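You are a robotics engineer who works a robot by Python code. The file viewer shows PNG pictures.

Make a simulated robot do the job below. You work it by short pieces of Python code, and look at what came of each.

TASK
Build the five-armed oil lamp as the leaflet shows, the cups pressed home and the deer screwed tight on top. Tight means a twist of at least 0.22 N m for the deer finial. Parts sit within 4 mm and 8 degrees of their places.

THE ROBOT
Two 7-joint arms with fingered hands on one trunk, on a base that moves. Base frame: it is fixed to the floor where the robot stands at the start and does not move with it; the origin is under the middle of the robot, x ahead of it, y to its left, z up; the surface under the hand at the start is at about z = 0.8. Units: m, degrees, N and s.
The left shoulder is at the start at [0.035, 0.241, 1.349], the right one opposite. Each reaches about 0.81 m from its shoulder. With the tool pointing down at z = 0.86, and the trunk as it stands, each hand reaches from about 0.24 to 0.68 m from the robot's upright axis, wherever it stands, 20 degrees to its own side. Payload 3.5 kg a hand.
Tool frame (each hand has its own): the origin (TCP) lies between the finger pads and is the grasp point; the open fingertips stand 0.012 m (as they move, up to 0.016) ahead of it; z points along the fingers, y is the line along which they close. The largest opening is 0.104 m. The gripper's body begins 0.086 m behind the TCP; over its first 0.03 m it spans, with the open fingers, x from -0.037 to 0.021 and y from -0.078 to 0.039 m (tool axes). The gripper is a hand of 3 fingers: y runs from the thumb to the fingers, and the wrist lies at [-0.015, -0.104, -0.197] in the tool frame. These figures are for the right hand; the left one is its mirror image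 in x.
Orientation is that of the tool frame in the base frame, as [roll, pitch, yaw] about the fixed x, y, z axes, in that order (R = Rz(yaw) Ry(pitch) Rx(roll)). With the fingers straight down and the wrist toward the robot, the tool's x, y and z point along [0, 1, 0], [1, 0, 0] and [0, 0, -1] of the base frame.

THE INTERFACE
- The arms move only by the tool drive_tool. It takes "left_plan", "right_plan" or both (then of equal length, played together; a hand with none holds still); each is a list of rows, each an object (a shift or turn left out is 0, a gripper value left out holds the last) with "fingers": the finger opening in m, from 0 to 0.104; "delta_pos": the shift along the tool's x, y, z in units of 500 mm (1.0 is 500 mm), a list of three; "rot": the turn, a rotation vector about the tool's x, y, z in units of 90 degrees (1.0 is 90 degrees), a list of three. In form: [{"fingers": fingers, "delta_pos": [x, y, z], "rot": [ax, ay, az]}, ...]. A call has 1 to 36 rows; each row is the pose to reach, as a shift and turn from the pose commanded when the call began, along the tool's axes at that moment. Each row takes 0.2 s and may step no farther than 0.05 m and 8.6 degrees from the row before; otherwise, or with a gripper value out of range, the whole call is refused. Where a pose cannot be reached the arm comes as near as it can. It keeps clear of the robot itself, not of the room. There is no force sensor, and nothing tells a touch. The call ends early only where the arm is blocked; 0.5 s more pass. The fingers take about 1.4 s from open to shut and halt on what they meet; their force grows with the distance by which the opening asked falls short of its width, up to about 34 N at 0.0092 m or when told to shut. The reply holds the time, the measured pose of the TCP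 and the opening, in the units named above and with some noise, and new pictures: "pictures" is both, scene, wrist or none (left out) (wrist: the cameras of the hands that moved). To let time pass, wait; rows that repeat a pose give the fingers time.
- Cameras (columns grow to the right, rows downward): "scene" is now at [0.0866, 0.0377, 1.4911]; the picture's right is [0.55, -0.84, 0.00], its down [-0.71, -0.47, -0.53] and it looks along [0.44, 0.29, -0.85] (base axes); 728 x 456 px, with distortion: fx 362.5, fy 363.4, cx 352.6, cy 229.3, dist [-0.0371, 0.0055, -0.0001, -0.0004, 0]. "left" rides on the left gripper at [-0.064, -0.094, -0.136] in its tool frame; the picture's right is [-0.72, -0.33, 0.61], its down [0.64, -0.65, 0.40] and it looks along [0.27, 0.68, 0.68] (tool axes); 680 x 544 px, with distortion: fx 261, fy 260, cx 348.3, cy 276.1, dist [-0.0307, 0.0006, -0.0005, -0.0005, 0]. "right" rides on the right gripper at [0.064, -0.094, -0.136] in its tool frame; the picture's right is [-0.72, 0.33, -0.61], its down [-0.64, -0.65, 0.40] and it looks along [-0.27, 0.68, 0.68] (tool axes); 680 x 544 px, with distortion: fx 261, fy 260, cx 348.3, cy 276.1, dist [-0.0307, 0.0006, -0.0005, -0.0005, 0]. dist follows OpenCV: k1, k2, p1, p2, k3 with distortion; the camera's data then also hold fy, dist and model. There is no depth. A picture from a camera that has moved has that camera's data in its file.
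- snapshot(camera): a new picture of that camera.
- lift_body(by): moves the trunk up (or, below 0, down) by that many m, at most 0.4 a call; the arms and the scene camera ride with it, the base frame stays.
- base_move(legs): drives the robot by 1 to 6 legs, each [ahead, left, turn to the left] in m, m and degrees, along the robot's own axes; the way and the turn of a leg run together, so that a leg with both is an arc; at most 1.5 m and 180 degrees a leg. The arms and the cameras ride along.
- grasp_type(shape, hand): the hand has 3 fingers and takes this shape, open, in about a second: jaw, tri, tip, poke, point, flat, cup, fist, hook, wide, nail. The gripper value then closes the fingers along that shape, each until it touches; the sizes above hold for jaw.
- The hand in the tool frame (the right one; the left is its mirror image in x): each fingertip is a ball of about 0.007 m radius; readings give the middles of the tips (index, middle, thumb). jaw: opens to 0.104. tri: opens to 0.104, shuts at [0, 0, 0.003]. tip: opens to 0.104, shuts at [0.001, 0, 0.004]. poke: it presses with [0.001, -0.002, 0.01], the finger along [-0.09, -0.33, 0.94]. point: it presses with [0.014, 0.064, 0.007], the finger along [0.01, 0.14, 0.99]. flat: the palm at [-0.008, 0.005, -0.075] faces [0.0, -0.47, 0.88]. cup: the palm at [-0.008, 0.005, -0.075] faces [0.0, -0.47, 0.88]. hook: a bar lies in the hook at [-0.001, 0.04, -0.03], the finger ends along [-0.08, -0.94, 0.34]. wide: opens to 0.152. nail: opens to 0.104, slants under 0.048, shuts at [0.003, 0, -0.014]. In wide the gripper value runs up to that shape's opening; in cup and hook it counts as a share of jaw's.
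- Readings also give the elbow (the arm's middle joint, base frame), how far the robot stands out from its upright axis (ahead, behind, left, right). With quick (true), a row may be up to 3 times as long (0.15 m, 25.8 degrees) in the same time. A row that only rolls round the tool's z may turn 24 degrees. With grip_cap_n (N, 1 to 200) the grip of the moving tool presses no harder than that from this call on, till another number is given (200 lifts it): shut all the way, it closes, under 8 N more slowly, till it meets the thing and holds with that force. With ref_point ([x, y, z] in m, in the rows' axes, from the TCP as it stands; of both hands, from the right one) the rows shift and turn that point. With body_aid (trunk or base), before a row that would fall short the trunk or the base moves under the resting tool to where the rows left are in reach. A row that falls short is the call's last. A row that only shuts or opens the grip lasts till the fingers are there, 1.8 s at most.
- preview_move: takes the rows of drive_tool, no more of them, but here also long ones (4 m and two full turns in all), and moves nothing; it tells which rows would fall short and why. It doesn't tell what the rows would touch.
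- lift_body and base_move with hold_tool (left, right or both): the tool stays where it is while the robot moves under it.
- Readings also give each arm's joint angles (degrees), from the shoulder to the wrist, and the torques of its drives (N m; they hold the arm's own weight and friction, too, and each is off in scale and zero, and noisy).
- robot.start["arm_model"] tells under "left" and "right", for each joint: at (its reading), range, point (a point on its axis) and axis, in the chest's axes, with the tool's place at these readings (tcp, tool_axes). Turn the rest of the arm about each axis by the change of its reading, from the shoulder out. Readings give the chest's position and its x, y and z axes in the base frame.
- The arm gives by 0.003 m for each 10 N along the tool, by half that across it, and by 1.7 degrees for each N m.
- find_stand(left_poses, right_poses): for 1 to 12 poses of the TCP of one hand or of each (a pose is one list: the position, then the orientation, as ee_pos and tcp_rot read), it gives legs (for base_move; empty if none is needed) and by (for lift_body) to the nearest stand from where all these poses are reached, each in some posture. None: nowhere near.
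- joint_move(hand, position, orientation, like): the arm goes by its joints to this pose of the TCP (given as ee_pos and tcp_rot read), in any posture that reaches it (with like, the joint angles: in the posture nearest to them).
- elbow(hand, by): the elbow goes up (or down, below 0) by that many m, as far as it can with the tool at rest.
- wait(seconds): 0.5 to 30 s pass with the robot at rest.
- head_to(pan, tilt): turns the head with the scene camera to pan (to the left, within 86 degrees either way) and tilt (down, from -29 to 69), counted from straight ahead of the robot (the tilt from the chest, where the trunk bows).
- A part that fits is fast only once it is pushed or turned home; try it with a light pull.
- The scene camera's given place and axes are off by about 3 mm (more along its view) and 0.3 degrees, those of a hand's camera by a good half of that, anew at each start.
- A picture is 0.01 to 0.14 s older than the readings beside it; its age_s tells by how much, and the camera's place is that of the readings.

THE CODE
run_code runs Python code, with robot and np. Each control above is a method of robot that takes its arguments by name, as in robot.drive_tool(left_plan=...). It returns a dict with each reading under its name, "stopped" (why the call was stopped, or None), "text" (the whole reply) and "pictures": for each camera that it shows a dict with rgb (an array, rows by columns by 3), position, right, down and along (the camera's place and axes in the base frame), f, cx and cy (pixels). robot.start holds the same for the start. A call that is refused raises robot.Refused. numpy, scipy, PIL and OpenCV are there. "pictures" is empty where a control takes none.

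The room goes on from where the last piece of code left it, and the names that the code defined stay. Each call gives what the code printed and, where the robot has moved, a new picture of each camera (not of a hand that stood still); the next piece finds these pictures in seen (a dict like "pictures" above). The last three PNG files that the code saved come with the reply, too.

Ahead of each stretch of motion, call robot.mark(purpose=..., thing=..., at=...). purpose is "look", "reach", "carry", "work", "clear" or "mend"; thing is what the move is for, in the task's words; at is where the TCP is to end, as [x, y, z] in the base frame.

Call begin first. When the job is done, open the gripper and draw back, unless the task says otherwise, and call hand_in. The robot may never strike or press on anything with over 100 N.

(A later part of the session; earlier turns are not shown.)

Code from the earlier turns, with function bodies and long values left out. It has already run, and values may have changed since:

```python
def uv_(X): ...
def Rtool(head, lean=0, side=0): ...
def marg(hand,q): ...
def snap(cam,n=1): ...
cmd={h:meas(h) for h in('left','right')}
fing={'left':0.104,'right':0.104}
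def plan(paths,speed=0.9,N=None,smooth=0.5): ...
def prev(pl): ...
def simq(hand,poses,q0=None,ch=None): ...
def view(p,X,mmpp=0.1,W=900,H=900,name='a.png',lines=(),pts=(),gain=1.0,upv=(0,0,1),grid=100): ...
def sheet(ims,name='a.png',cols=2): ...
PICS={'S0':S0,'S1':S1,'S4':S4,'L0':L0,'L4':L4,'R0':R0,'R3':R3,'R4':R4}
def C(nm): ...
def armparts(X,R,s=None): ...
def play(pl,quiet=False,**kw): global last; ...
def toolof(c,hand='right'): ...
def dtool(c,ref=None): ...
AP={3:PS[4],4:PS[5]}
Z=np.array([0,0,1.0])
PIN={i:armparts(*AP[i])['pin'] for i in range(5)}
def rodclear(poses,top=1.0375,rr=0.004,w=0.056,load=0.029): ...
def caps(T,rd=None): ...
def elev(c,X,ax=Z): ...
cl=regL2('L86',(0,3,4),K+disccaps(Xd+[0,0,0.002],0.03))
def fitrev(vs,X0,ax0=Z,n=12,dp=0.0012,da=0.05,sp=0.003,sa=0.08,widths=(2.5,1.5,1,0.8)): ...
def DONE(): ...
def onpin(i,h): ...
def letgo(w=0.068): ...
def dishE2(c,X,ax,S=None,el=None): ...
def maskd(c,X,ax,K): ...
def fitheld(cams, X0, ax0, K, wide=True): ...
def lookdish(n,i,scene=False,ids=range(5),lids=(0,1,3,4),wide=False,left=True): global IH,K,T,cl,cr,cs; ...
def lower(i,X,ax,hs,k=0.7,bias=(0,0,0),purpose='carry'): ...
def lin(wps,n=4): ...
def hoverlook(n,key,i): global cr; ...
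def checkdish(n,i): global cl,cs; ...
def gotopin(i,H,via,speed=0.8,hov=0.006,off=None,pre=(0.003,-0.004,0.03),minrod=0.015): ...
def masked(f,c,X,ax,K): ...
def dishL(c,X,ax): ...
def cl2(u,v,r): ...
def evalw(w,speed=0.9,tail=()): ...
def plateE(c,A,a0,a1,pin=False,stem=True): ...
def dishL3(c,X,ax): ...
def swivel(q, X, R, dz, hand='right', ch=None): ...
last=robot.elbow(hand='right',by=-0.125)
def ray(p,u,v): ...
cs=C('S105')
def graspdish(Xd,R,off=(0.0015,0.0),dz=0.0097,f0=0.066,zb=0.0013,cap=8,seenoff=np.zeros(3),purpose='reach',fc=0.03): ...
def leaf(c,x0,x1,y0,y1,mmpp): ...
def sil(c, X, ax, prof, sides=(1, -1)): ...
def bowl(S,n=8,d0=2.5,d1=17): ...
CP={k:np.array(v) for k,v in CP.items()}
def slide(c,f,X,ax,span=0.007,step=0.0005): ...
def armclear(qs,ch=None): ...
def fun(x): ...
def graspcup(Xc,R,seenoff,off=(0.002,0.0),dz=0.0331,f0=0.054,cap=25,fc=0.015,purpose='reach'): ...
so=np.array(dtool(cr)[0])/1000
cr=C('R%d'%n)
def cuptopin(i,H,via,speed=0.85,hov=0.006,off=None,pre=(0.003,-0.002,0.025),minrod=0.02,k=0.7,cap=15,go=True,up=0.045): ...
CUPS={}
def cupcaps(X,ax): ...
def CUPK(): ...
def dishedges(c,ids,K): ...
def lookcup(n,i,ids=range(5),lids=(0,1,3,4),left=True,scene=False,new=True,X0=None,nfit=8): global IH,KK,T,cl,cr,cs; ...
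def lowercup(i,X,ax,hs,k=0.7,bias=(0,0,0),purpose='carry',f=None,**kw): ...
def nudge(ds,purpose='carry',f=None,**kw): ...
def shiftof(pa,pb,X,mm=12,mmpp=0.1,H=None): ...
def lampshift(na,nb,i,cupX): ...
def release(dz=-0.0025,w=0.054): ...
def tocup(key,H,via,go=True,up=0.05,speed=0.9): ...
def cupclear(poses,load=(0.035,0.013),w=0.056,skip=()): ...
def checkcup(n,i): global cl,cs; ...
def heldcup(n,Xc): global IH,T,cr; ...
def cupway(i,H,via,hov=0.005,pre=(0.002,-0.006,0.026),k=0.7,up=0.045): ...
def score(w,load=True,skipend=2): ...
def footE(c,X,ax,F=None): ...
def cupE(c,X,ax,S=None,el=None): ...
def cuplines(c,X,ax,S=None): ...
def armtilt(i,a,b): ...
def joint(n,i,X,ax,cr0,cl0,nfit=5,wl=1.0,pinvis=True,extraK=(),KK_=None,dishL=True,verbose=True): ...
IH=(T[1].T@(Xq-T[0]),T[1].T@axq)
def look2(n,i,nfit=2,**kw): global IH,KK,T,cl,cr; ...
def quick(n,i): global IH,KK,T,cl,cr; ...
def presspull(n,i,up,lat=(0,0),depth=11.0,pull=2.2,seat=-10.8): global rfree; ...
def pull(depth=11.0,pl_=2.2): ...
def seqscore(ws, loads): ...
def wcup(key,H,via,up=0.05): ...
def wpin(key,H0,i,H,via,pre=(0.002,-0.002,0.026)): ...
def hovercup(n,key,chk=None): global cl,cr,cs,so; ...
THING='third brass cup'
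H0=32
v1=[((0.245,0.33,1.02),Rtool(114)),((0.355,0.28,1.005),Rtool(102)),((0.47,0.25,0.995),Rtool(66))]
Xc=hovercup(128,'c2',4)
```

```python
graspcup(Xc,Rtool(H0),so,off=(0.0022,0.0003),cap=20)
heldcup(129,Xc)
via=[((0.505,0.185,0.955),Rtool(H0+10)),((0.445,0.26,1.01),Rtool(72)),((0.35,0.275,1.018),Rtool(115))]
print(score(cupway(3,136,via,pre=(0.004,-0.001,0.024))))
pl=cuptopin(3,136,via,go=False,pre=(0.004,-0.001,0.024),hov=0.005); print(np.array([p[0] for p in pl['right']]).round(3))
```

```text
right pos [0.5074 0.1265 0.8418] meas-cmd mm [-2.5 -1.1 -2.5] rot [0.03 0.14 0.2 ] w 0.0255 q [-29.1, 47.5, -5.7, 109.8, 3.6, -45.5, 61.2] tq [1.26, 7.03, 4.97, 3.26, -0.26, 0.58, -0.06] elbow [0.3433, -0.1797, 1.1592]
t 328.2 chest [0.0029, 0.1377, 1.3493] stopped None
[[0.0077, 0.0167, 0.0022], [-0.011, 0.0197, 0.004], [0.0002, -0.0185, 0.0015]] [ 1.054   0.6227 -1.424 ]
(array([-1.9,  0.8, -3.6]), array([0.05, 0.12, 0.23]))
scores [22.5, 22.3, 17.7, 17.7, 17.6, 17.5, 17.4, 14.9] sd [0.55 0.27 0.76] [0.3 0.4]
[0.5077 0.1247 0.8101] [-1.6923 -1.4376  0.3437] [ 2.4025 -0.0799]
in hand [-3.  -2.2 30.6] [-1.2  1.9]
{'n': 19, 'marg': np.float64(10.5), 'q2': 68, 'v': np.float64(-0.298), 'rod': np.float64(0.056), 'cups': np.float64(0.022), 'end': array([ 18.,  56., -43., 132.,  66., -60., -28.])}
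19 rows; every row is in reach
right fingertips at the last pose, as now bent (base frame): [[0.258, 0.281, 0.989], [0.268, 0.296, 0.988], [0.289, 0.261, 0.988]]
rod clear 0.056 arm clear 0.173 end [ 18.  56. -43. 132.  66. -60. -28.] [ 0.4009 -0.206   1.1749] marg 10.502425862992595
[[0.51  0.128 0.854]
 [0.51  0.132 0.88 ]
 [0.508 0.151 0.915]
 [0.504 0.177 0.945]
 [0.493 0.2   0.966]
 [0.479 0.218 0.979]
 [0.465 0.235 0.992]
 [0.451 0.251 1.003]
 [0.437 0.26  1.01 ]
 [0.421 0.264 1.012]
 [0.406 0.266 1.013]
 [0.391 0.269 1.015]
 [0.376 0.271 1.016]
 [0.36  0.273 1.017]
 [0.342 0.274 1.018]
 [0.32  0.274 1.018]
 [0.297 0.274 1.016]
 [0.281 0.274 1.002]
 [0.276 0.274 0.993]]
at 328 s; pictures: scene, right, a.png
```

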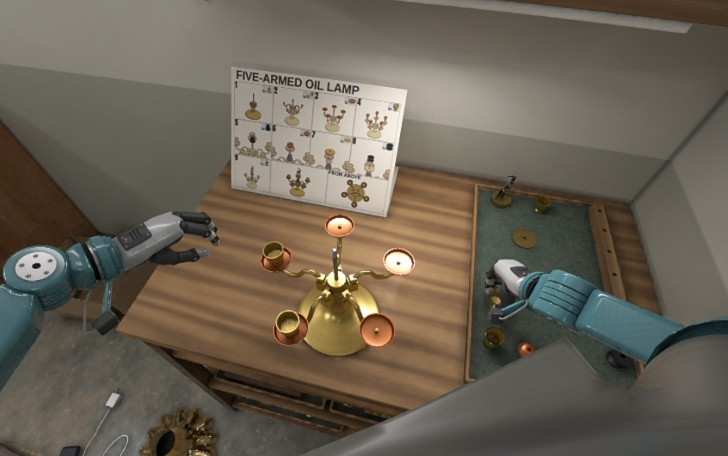

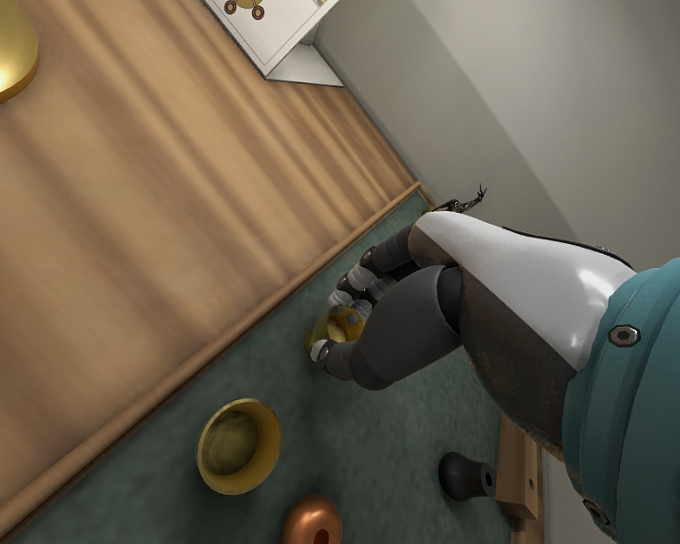

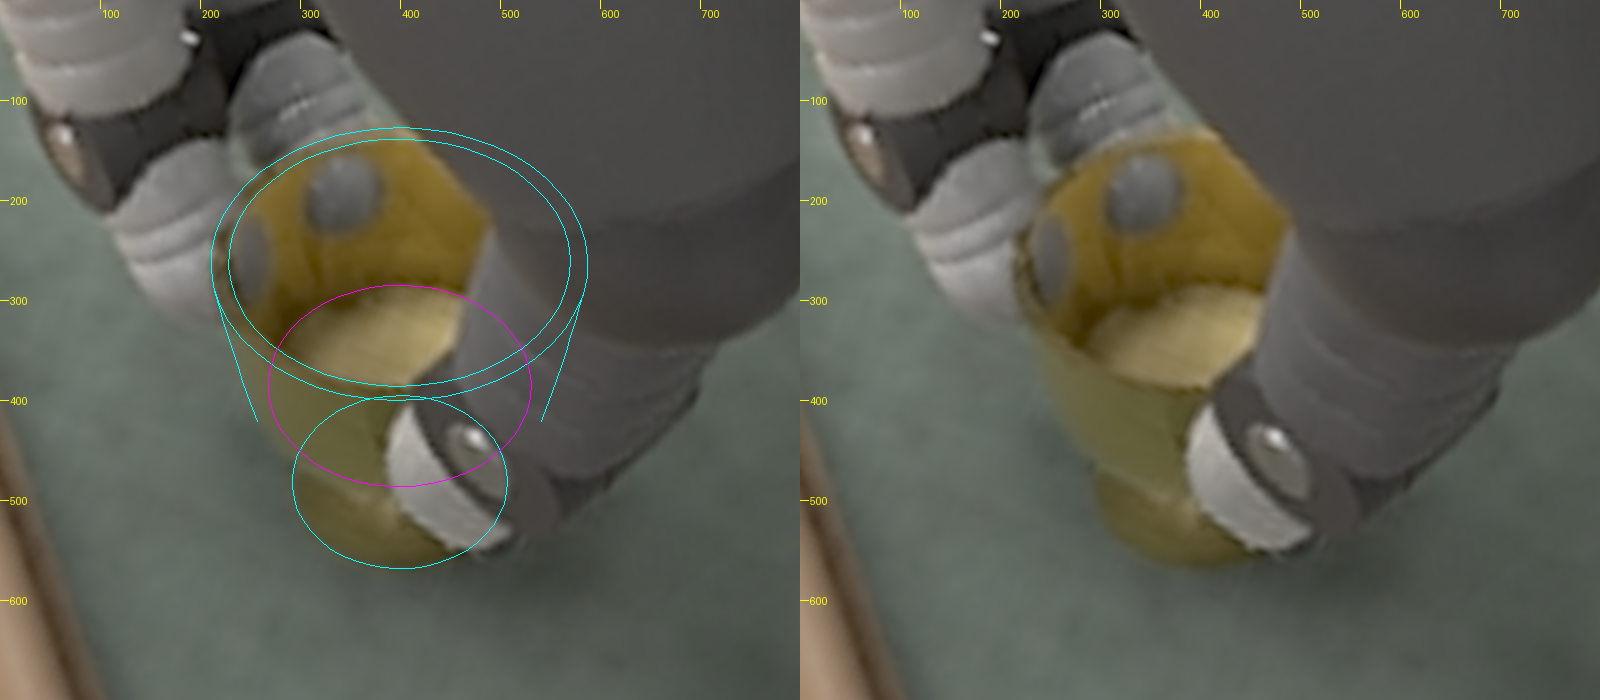

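```python
IH=(IH[0]+[-0.0004,0.0007,0.002],IH[1])
pl=cuptopin(3,136,via,pre=(0.002,-0.0005,0.026),hov=0.003,cap=20,off=np.array([-0.001,0.002,-0.003]))
Xq,axq=look2(130,3)
```

```text
19 rows; every row is in reach
right fingertips at the last pose, as now bent (base frame): [[0.259, 0.28, 0.989], [0.27, 0.295, 0.989], [0.29, 0.26, 0.989]]
rod clear 0.056 arm clear 0.174 end [ 18.  56. -43. 132.  66. -60. -28.] [ 0.4011 -0.2071  1.1762] marg 10.190376392212727
right pos [0.2751 0.2731 0.9909] meas-cmd mm [-2.4 -0.1 -2.9] rot [-0.01  0.08 -0.18] w 0.0244 q [17.7, 55.9, -43.0, 131.8, 65.8, -59.5, -28.2] tq [5.94, 5.7, 5.29, 3.09, 0.34, 0.77, -0.02] elbow [0.448, -0.0662, 1.1751]
t 332.4 chest [0.002, 0.1386, 1.3504] stopped None
[[0.0067, 0.0163, 0.0028], [-0.0112, 0.0192, 0.004], [0.0016, -0.0205, 0.0024]]
edge rms px 0.32 used ['143/168'] max prior dev 1.5
R130 [-1.1  0.4  2.3] [ 0.03 -0.15  0.1 ]
edge rms px 0.26 used ['162/184'] max prior dev 0.5
L130 [ 0.2 -0.   0.4] [0.   0.01 0.05]
by hand: hole bottom - pin top mm [-1.22  0.57  0.01] up 1.40 axis diff deg [0.  1.3]
scores [29.9, 29.9, 29.9, 29.8, 26.7, 25.0] sd [0.14 0.14 0.07] [0.3 0.2]
hole bottom - pin top mm [-1.5   1.18  0.03] up 0.84 axis diff deg [0.1 1.4]
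score 32.70 cup-pin [-1.84  0.93] up 0.61 tilt [-0.2  1.3] pin moved [ 0.53 -0.18  0.11] dish [-0.23  0.25 -0.16]
score 32.65 cup-pin [-1.81  0.94] up 0.68 tilt [-0.2  1.4] pin moved [ 0.52 -0.19  0.07] dish [-0.2   0.26 -0.17]
sd [0.21 0.21 0.13] camR [-0.3  0.  -0.6] [ 0.03 -0.02 -0.08]
seen-cmd (array([-2.1,  2.1, -4.4]), array([-0.11,  0.02, -0.04])) in hand [-3.7 -0.3 33.4] [-1.2  2. ]
at 332 s; pictures: scene, right, a.png
```

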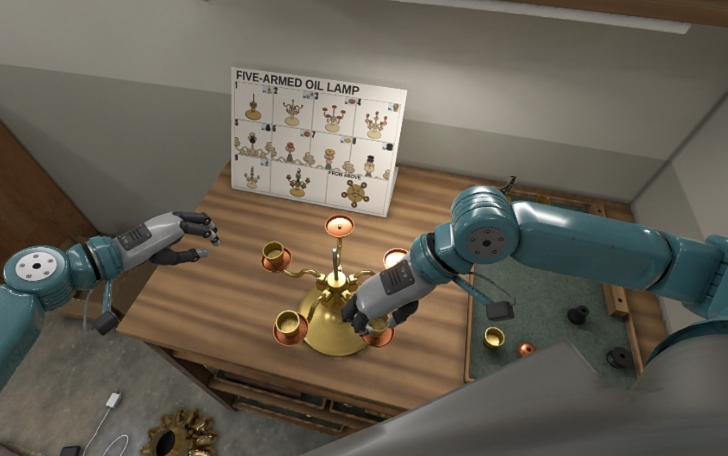

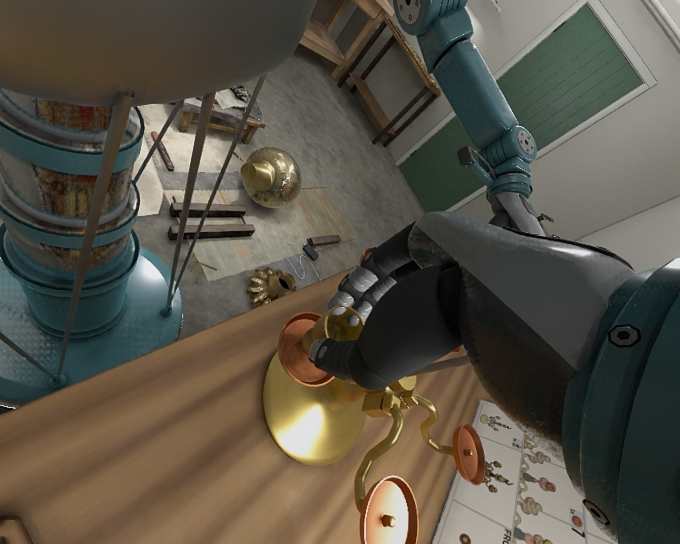

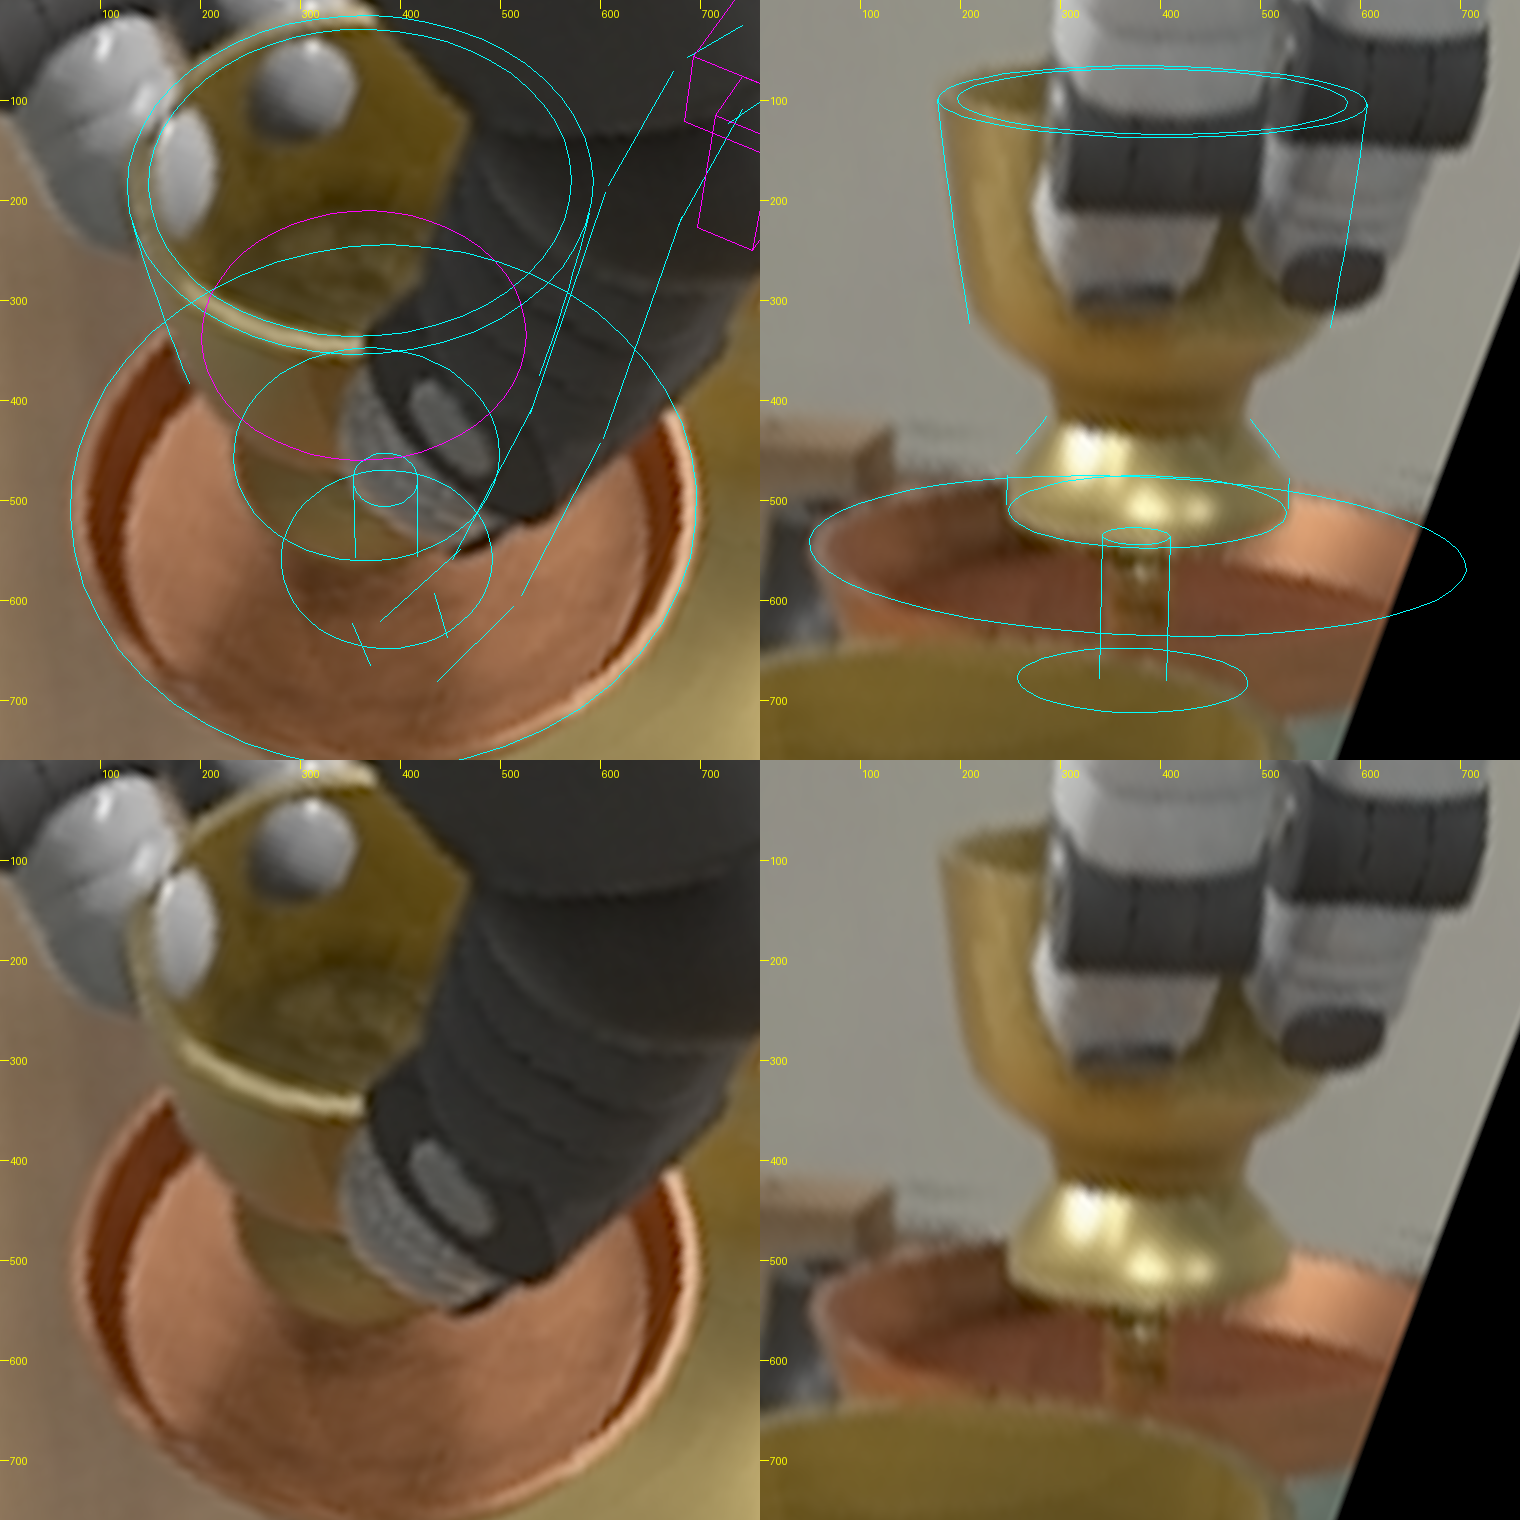

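```python
a=armparts(*AP[3]); Xq=a['pin']+a['ax']*0.00065+[-0.0012,0.00075,0]
rfree=last
lowercup(3,Xq,axq,[0.2,-1.5,-3.2,-4.8])
Xq,axq=look2(131,3,nfit=1)
```

```text
right pos [0.276  0.2721 0.9863] meas-cmd mm [-2.8  0.1 -2. ] rot [ 0.06 -0.2  -0.27] w 0.0235 q [16.3, 56.7, -42.9, 131.5, 65.3, -57.2, -29.6] tq [4.94, 5.34, 5.07, 2.87, 0.3, 0.83, -0.1] elbow [0.4448, -0.0707, 1.1792]
t 333.5 chest [0.0021, 0.1386, 1.3504] stopped None
force [ 0.7445 -1.1988  2.1256] [[0.0055, 0.0159, 0.0028], [-0.0112, 0.0192, 0.004], [0.0007, -0.0196, 0.0028]]
edge rms px 0.33 used ['139/169'] max prior dev 1.9
R131 [0.1 0.1 2.8] [-0.02  0.01 -0.05]
edge rms px 0.25 used ['163/184'] max prior dev 0.5
L131 [ 0.2 -0.   0.3] [-0.01  0.01  0.03]
by hand: hole bottom - pin top mm [0.61 0.63 0.02] up -3.72 axis diff deg [-0.2  0.3]
scores [31.0, 31.0, 31.0, 31.0, 31.0, 30.8] sd [0.14 0.15 0.07] [0.3 0.3]
hole bottom - pin top mm [1.06 0.64 0.03] up -3.98 axis diff deg [0.2 0.3]
score 32.64 cup-pin [1.77 0.25] up -4.11 tilt [0.1 0.3] pin moved [-0.57  0.25  0.03] dish [-0.34  0.09  0.17]
sd [0.21 0.21 0.13] camR [-0.2 -0.1  0.2] [-0.05 -0.01 -0.09]
seen-cmd (array([-1. ,  2.5, -3.7]), array([ 0.06, -0.2 , -0.04])) in hand [-4.2 -1.4 33.5] [-1.5  1.8]
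at 334 s; pictures: scene, right, a.png
```

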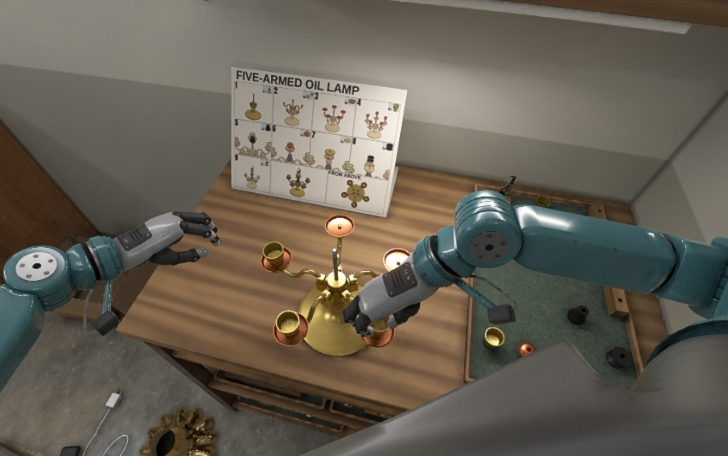

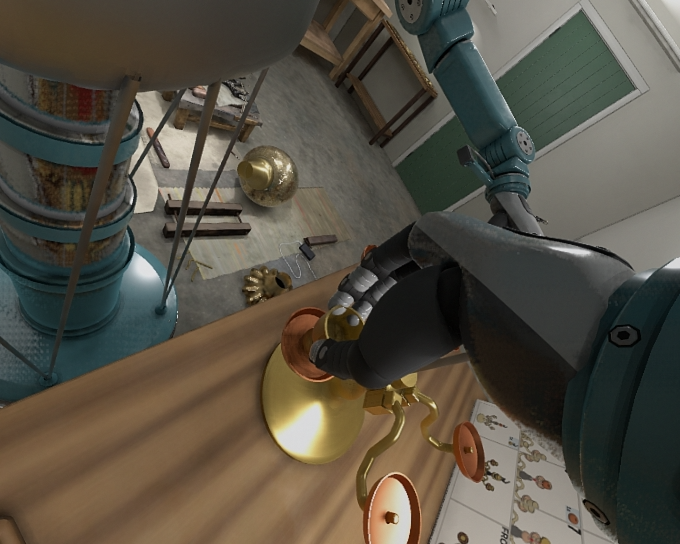

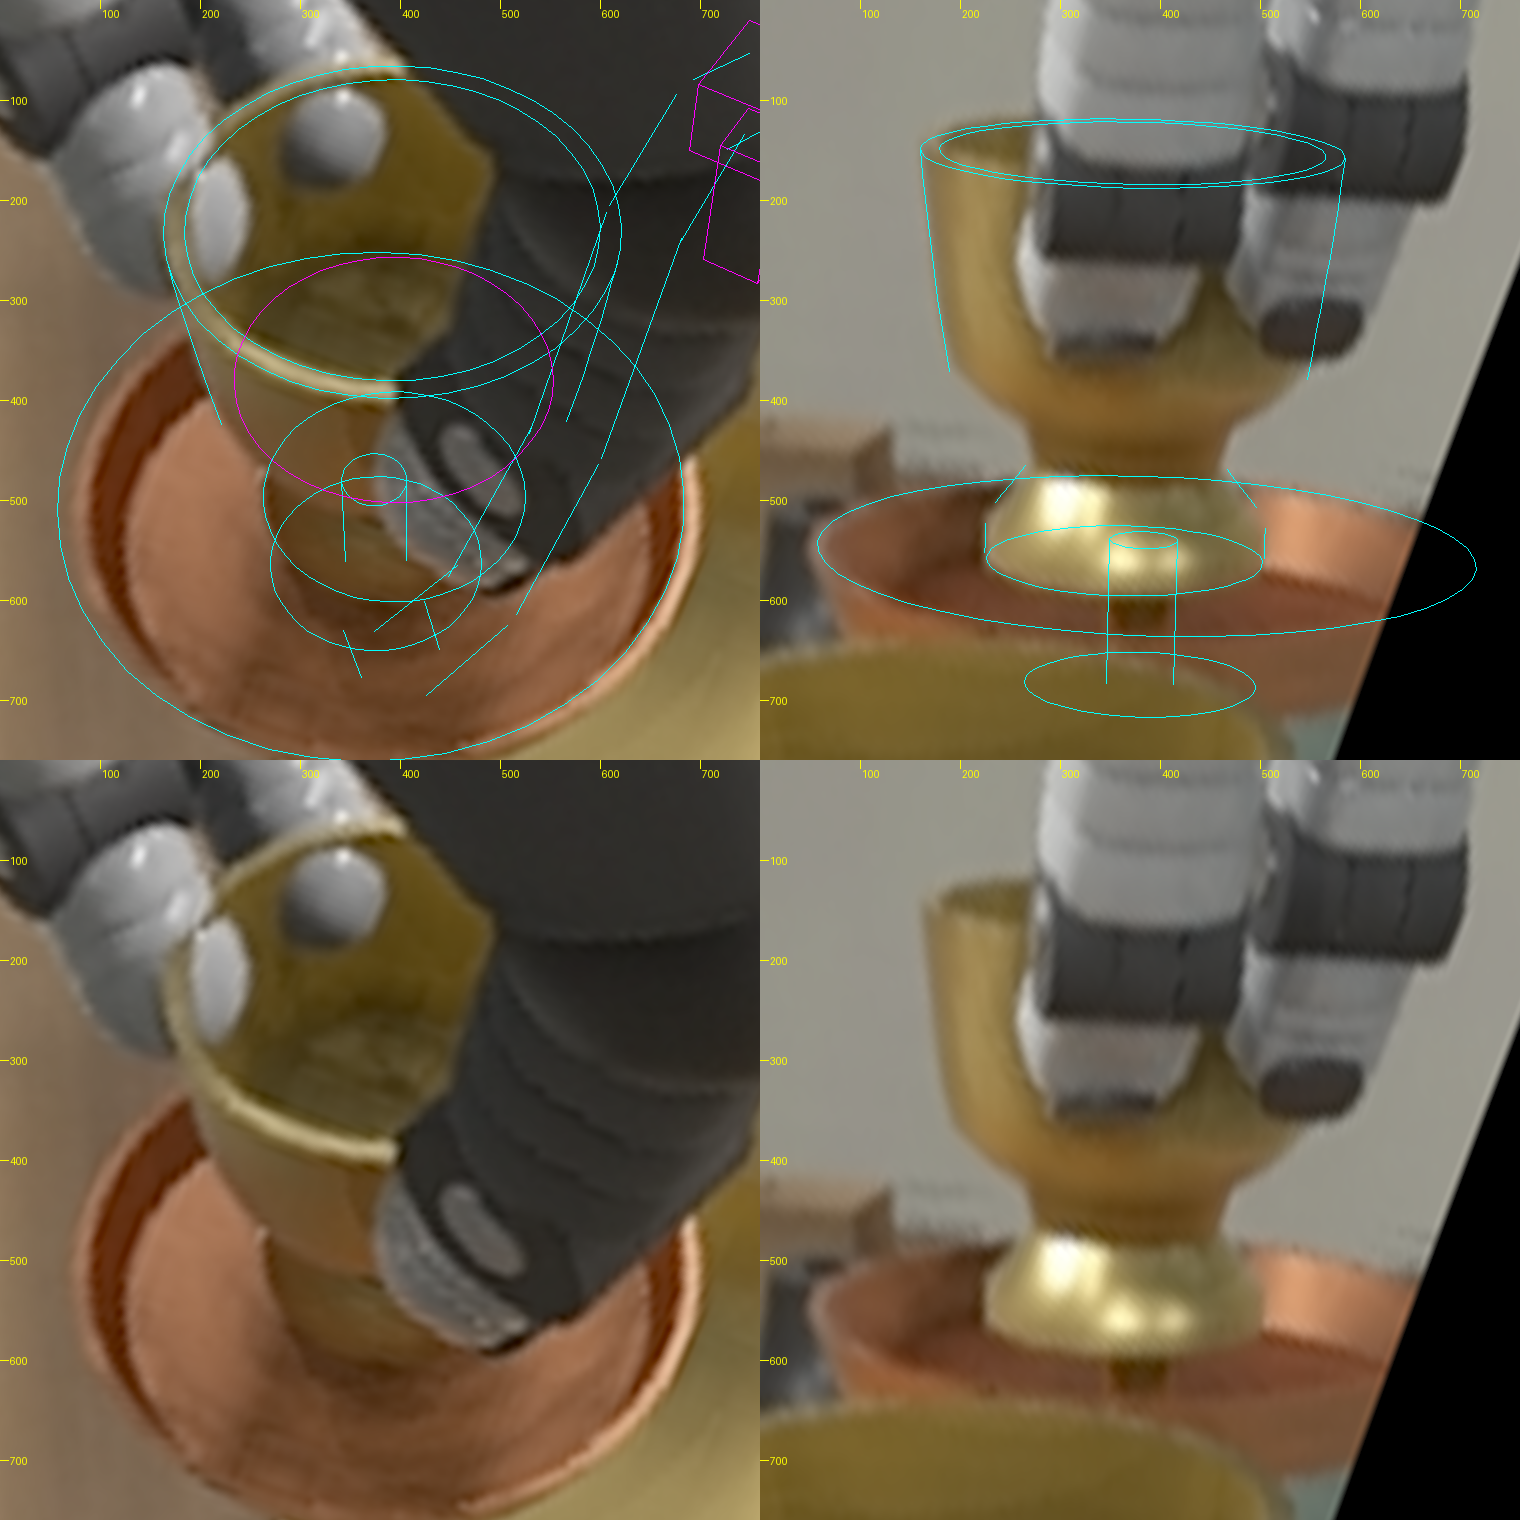

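```python
r1=last
a=armparts(*AP[3]); Xq=a['pin']+a['ax']*-0.004+[0.0006,0.0006,0]
lowercup(3,Xq,axq,[-4.2,-6.0,-8.6])
Xq,axq=quick(132,3)
```

```text
right pos [0.2773 0.2736 0.9812] meas-cmd mm [-0.9  2.2 -2.5] rot [-0.21 -0.09 -0.27] w 0.0236 q [15.8, 56.4, -43.3, 130.8, 64.9, -56.7, -30.1] tq [5.16, 5.36, 5.19, 2.72, 0.2, 0.86, -0.12] elbow [0.4444, -0.0715, 1.1769]
t 334.5 chest [0.002, 0.1386, 1.3504] stopped None
force [-0.3492 -0.3449  0.1914] [[0.0055, 0.0159, 0.0028], [-0.0112, 0.0192, 0.004], [0.0005, -0.0198, 0.0016]]
edge rms px 0.36 used ['134/163'] max prior dev 1.7
R132 [1.1 0.1 2.6] [ 0.08 -0.    0.15]
edge rms px 0.25 used ['151/167'] max prior dev 0.5
L132 [ 0.2 -0.3  0.4] [-0.03  0.02  0.04]
by hand: hole bottom - pin top mm [0.91 0.32 0.02] up -9.01 axis diff deg [0.3 0.4]
scores [29.2, 29.2, 29.2, 29.2, 29.2, 26.8, 22.5, 18.0] sd [0.15 0.17 0.12] [0.3 0.3]
hole bottom - pin top mm [-0.27  1.21  0.04] up -8.86 axis diff deg [1.5 0.3]
seen-cmd (array([-1.1,  3.3, -4. ]), array([-0.21,  0.05, -0.28])) in hand [-4.   0.1 33.4] [-2.4  0.9]
at 335 s; pictures: scene, right, a.png
```

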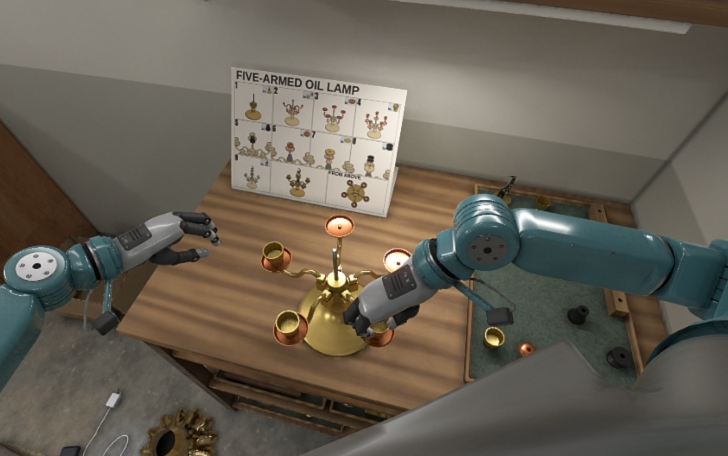

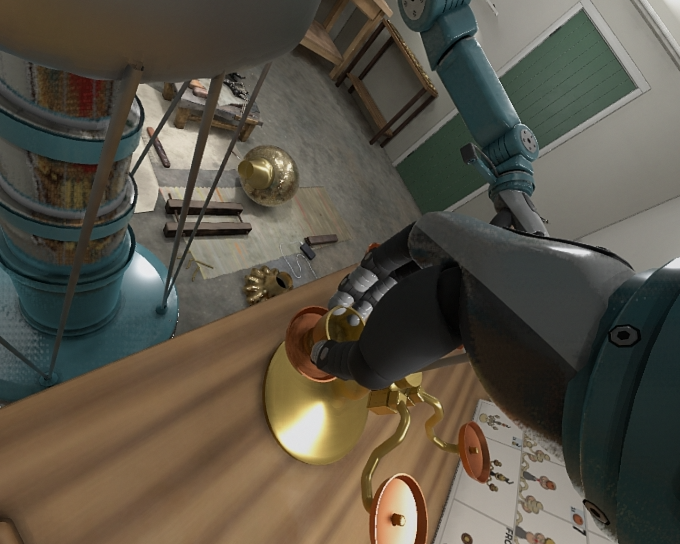

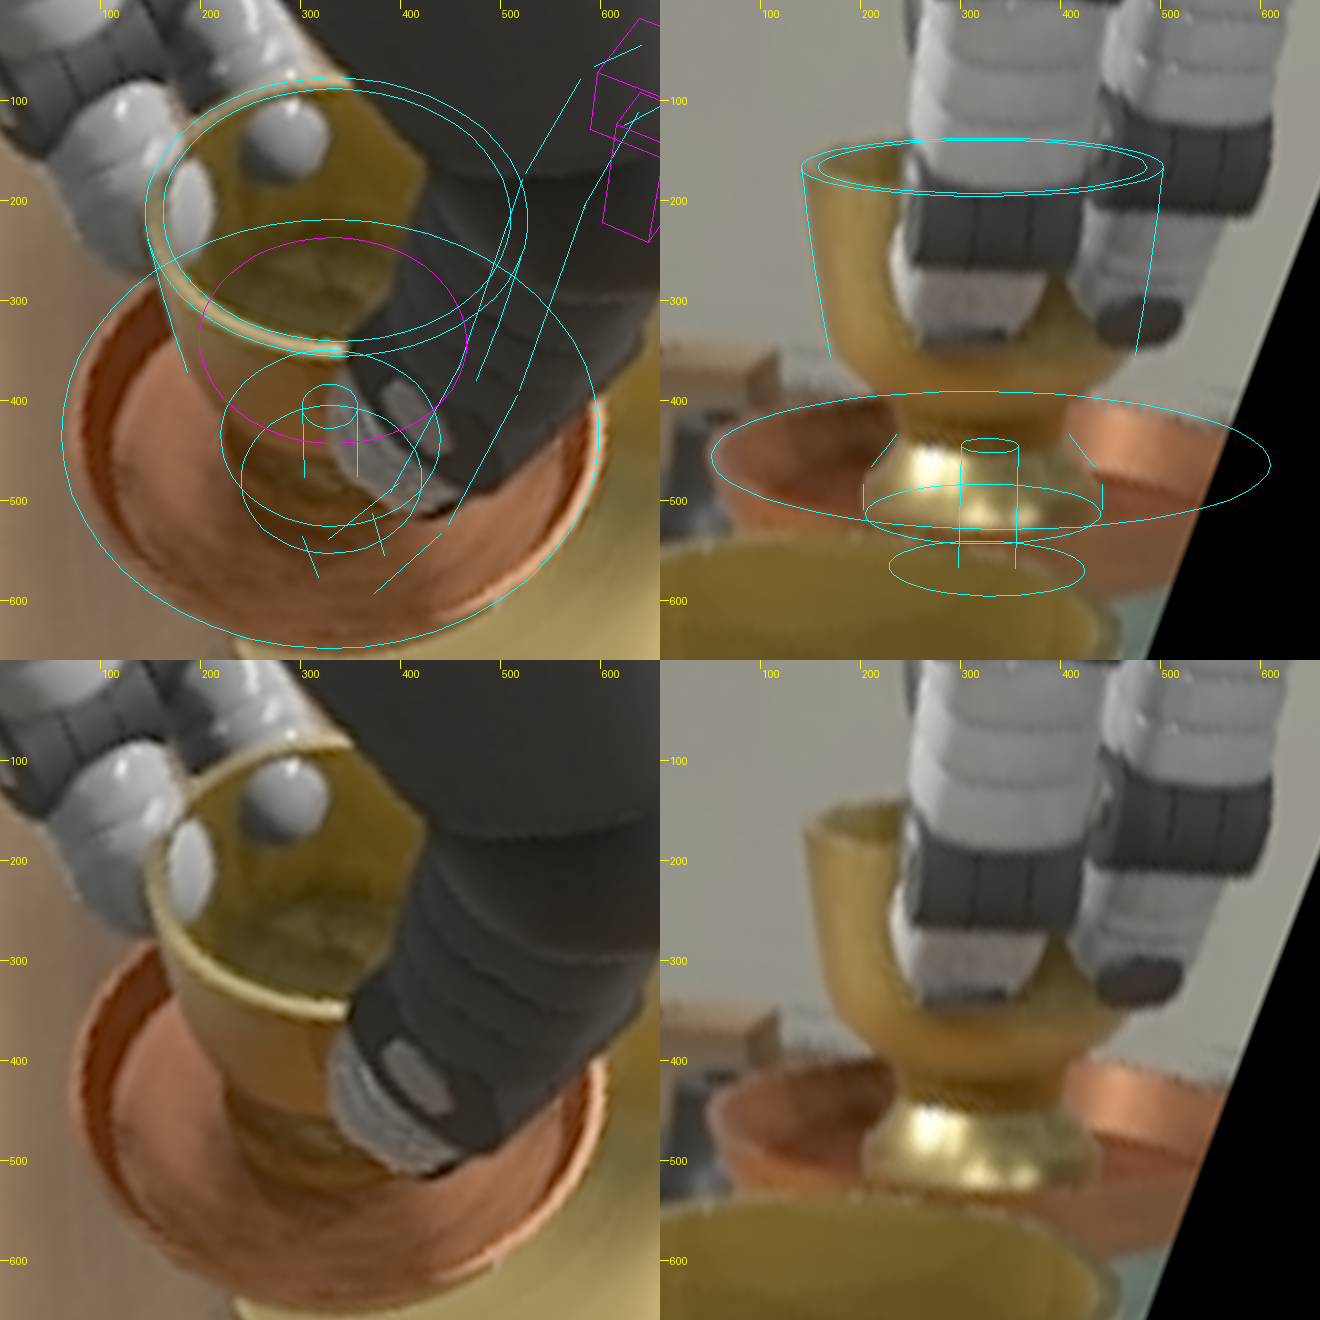

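```python
Fz=presspull(133,3,-8.9,lat=(-0.2,-0.8))
if Fz>11: pull(); Xq,axq=quick(134,3); lampshift(132,133,3,Xq); lampshift(132,134,3,Xq)
```

```text
right pos [0.2735 0.2698 0.9737] meas-cmd mm [-4.5 -0.8  2.9] rot [0.28 0.13 0.05] w 0.0205 q [14.9, 56.3, -43.8, 130.0, 64.7, -55.2, -31.5] tq [4.02, 7.93, 4.75, -1.8, -1.38, 0.33, -0.4] elbow [0.4429, -0.0765, 1.175]
t 335.8 chest [0.0015, 0.1375, 1.3501] stopped None
force [-3.8524 -3.8807 11.7657] vs free [-3.8524 -3.8807 11.7657] [[0.0034, 0.0135, 0.0031], [-0.0114, 0.0168, 0.0026], [0.0011, -0.0194, 0.003]]
right pos [0.2767 0.2711 0.9815] meas-cmd mm [-1.3  0.5 -2.5] rot [ 0.   -0.15 -0.16] w 0.0202 q [15.8, 56.6, -43.2, 130.9, 65.0, -56.5, -30.2] tq [4.61, 4.87, 4.89, 4.07, 0.71, 0.86, -0.03] elbow [0.4446, -0.0722, 1.1784]
t 337.2 chest [0.0027, 0.1392, 1.3503] stopped None
force [  5.447    5.5383 -14.1171] vs free [ 1.5562  1.5896 -2.43  ] [[0.0061, 0.0145, 0.0032], [-0.0107, 0.0182, 0.0035], [-0.0008, -0.0197, 0.003]]
edge rms px 0.35 used ['133/164'] max prior dev 1.5
R134 [-0.1 -0.1  2.3] [ 0.05 -0.04  0.14]
edge rms px 0.25 used ['150/167'] max prior dev 0.7
L134 [ 0.  -0.   0.5] [-0.01 -0.    0.06]
by hand: hole bottom - pin top mm [0.6  0.44 0.02] up -8.66 axis diff deg [1.5 0.2]
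scores [30.8, 30.6, 30.3, 30.2, 25.2, 18.7, 13.2, 12.1] sd [0.14 0.14 0.1 ] [0.3 0.2]
hole bottom - pin top mm [ 3.59 -0.36  0.01] up -7.59 axis diff deg [-0.4  2.4]
seen-cmd (array([-0. ,  3.3, -4.1]), array([-0.08,  0.05, -0.02])) in hand [-5.5 -2.6 32.2] [-2.6  3.8]
132 -> 133 rod (-1.0, 0.1, 0.94) hub (-1.0, -0.2, 0.99) dish front (-0.6, -1.6, 0.98) cup rim (2.5, -6.8, 0.97) pin3 (-0.6, -3.5, 0.81) wall (-2.4, -0.4, 0.99)
132 -> 134 rod (0.3, 0.2, 0.96) hub (0.4, -0.1, 0.99) dish front (0.3, 0.8, 0.96) cup rim (0.1, 0.4, 0.99) pin3 (-1.8, 2.0, 0.85) wall (0.8, 0.0, 0.99)
at 337 s; pictures: scene, right, a.png
```

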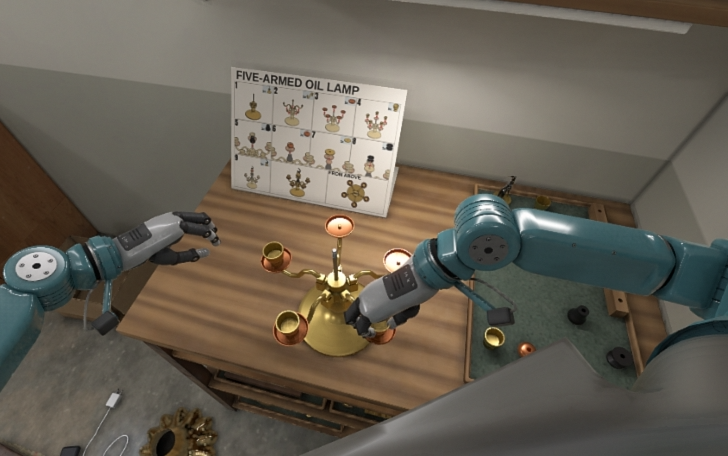

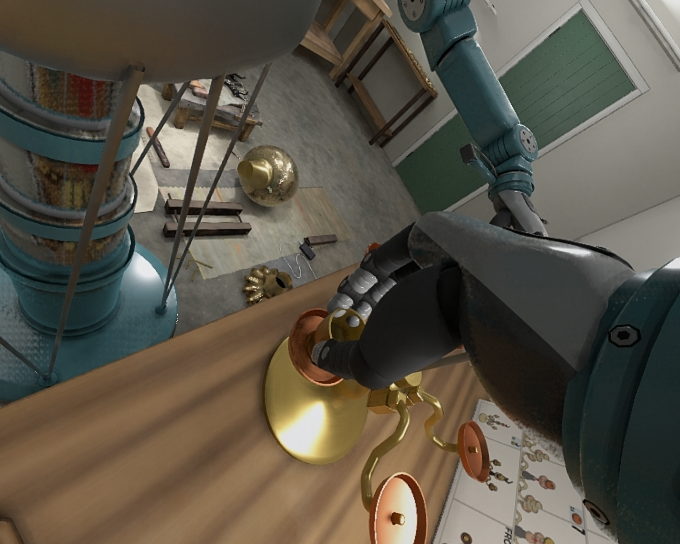

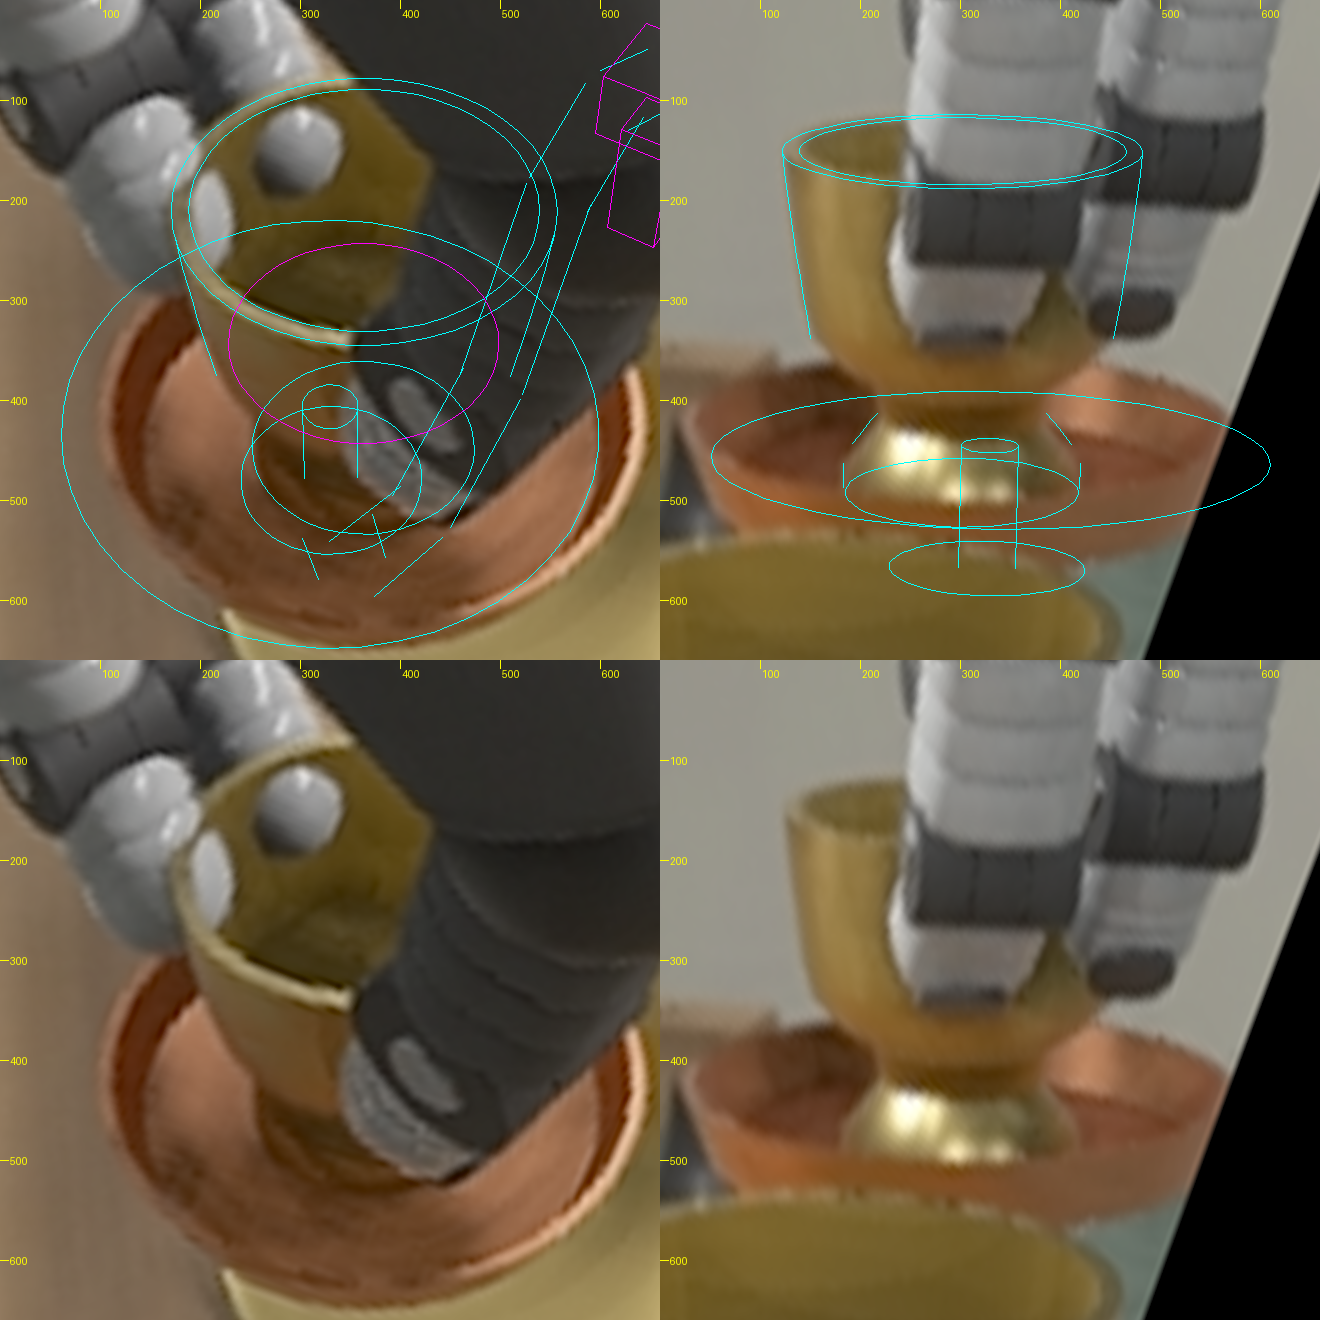

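```python
CUPS[3]=(PIN[3]-armparts(*AP[3])['ax']*0.0108,armparts(*AP[3])['ax'])
for H0,v1 in ((30,[((0.35,0.265,1.018),Rtool(115)),((0.445,0.245,0.995),Rtool(72)),((0.455,0.17,0.94),Rtool(42))]),(40,[((0.35,0.265,1.018),Rtool(115)),((0.44,0.24,0.99),Rtool(75)),((0.445,0.17,0.935),Rtool(50))]),(20,[((0.35,0.265,1.018),Rtool(115)),((0.445,0.245,0.995),Rtool(70)),((0.455,0.17,0.94),Rtool(35))])):
    v2=[((0.455,0.19,0.95),Rtool(H0+3)),((0.445,0.27,1.012),Rtool(44))]
    print(H0)
    w1=wcup('c1',H0,v1); w1[-2]=(CP['c1']+[0.006,0.012,0.098],Rtool(H0),0.054)
    for o in seqscore([w1,[(CP['c1']+[0,0,0.035],Rtool(H0))],wpin('c1',H0,2,48,v2)],[0,0,1]): print(o)
```

```text
30
{'n': 18, 'marg': 8.3, 'err': 0.0, 'q2': 72, 'v': -0.312, 'rod': 0.054, 'cups': 0.032, 'end': [-44.0, 52.0, -7.0, 128.0, -10.0, -56.0, 78.0]}
{'n': 1, 'marg': 23.5, 'err': 0.0, 'q2': 48, 'v': -0.299, 'rod': 0.245, 'cups': 1.0, 'end': [-39.0, 48.0, -11.0, 120.0, -13.0, -52.0, 78.0]}
{'n': 10, 'marg': 9.0, 'err': 0.0, 'q2': 55, 'v': -0.308, 'rod': 0.092, 'cups': 0.02, 'end': [12.0, 42.0, -31.0, 131.0, 13.0, -87.0, 52.0]}
40
{'n': 17, 'marg': 8.3, 'err': 0.0, 'q2': 73, 'v': -0.32, 'rod': 0.054, 'cups': 0.028, 'end': [-47.0, 55.0, -4.0, 127.0, -8.0, -47.0, 72.0]}
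{'n': 1, 'marg': 24.3, 'err': 0.0, 'q2': 51, 'v': -0.307, 'rod': 0.265, 'cups': 1.0, 'end': [-42.0, 51.0, -10.0, 119.0, -11.0, -43.0, 72.0]}
{'n': 10, 'marg': 9.1, 'err': 0.0, 'q2': 62, 'v': -0.317, 'rod': 0.092, 'cups': 0.02, 'end': [12.0, 43.0, -32.0, 131.0, 14.0, -87.0, 53.0]}
20
{'n': 19, 'marg': 8.2, 'err': 0.0, 'q2': 71, 'v': -0.301, 'rod': 0.054, 'cups': 0.032, 'end': [-40.0, 48.0, -9.0, 129.0, -12.0, -65.0, 84.0]}
{'n': 1, 'marg': 22.9, 'err': 0.0, 'q2': 44, 'v': -0.289, 'rod': 0.225, 'cups': 1.0, 'end': [-37.0, 44.0, -13.0, 121.0, -15.0, -60.0, 84.0]}
{'n': 10, 'marg': 8.8, 'err': 0.0, 'q2': 50, 'v': -0.298, 'rod': 0.092, 'cups': 0.021, 'end': [11.0, 41.0, -30.0, 131.0, 13.0, -87.0, 52.0]}
at 337 s; pictures: none, as the robot has not moved
```

```python
def release(d=(0,0,-2.5),w=0.054):
    X,R=cmd['right']; robot.mark(purpose='clear',thing=THING,at=(X+[0,0,0.05]).tolist()); X1=X+np.array(d)/1000
    play({'right':[(X1,R,fing['right']),(X1,R,w)]},quiet=True); print('width',last['right_width'])
def gow(w,purpose='reach',speed=0.9,minrod=0.02,load=0,**kw):
    pl=plan({'right':w},speed=speed); r=prev(pl); rc=rodclear(pl['right'],load=load); print('rod %.3f'%rc); assert 'every row' in r['text'] and rc>minrod
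    robot.mark(purpose=purpose,thing=THING,at=pl['right'][-1][0].tolist()); play(pl,**kw); return pl
release((-2.0,0.2,-3.2)); THING='fourth brass cup'; H0=25
v1=[((0.35,0.265,1.02),Rtool(115)),((0.445,0.245,0.995),Rtool(70)),((0.455,0.17,0.94),Rtool(38))]
w1=wcup('c1',H0,v1); w1[-2]=(CP['c1']+[0.006,0.012,0.098],Rtool(H0),0.054)
pl=gow(w1)
Xc=hovercup(135,'c1',3)
```

```text
width 0.0525
18 rows; every row is in reach
right fingertips at the last pose, as now bent (base frame): [[0.457, 0.123, 0.874], [0.465, 0.108, 0.874], [0.398, 0.089, 0.875]]
rod 0.055
right pos [0.4303 0.1056 0.8798] meas-cmd mm [-0.2  2.3 -0.7] rot [0.05 0.13 0.1 ] w 0.0525 q [-41.7, 46.9, -6.1, 128.6, -9.7, -60.3, 77.0] tq [-0.5, 5.04, 3.6, 3.36, -0.32, 0.35, -0.11] elbow [0.3144, -0.2135, 1.18]
t 343.7 chest [0.0019, 0.1382, 1.3495] stopped None
scores [32.0, 32.0, 32.0, 32.0, 32.0, 31.9] sd [0.26 0.1  0.42] [0.1 0.2]
[0.4288 0.1044 0.8094] [-1.7273  1.0729  0.9019] (array([ 0.4,  4.7, -0.4]), array([-0.02,  0.22,  0.24]))
edge rms px 0.25 used ['162/184'] max prior dev 0.5
L135 [ 0.3 -0.   0.3] [-0.01 -0.01  0.04]
edge rms px 0.31 used ['176/201'] max prior dev 0.8
S135 [-0.8 -1.3  0.1] [-0.05  0.07  0.06]
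scores [33.4, 33.4, 33.2, 33.1, 33.0, 32.8] sd [0.16 0.21 0.08] [0.2 0.3]
hole bottom - pin top mm [-1.02  0.32  0.  ] up -10.56 axis diff deg [-0.2  0.2]
at 344 s; pictures: scene, right, a.png
```

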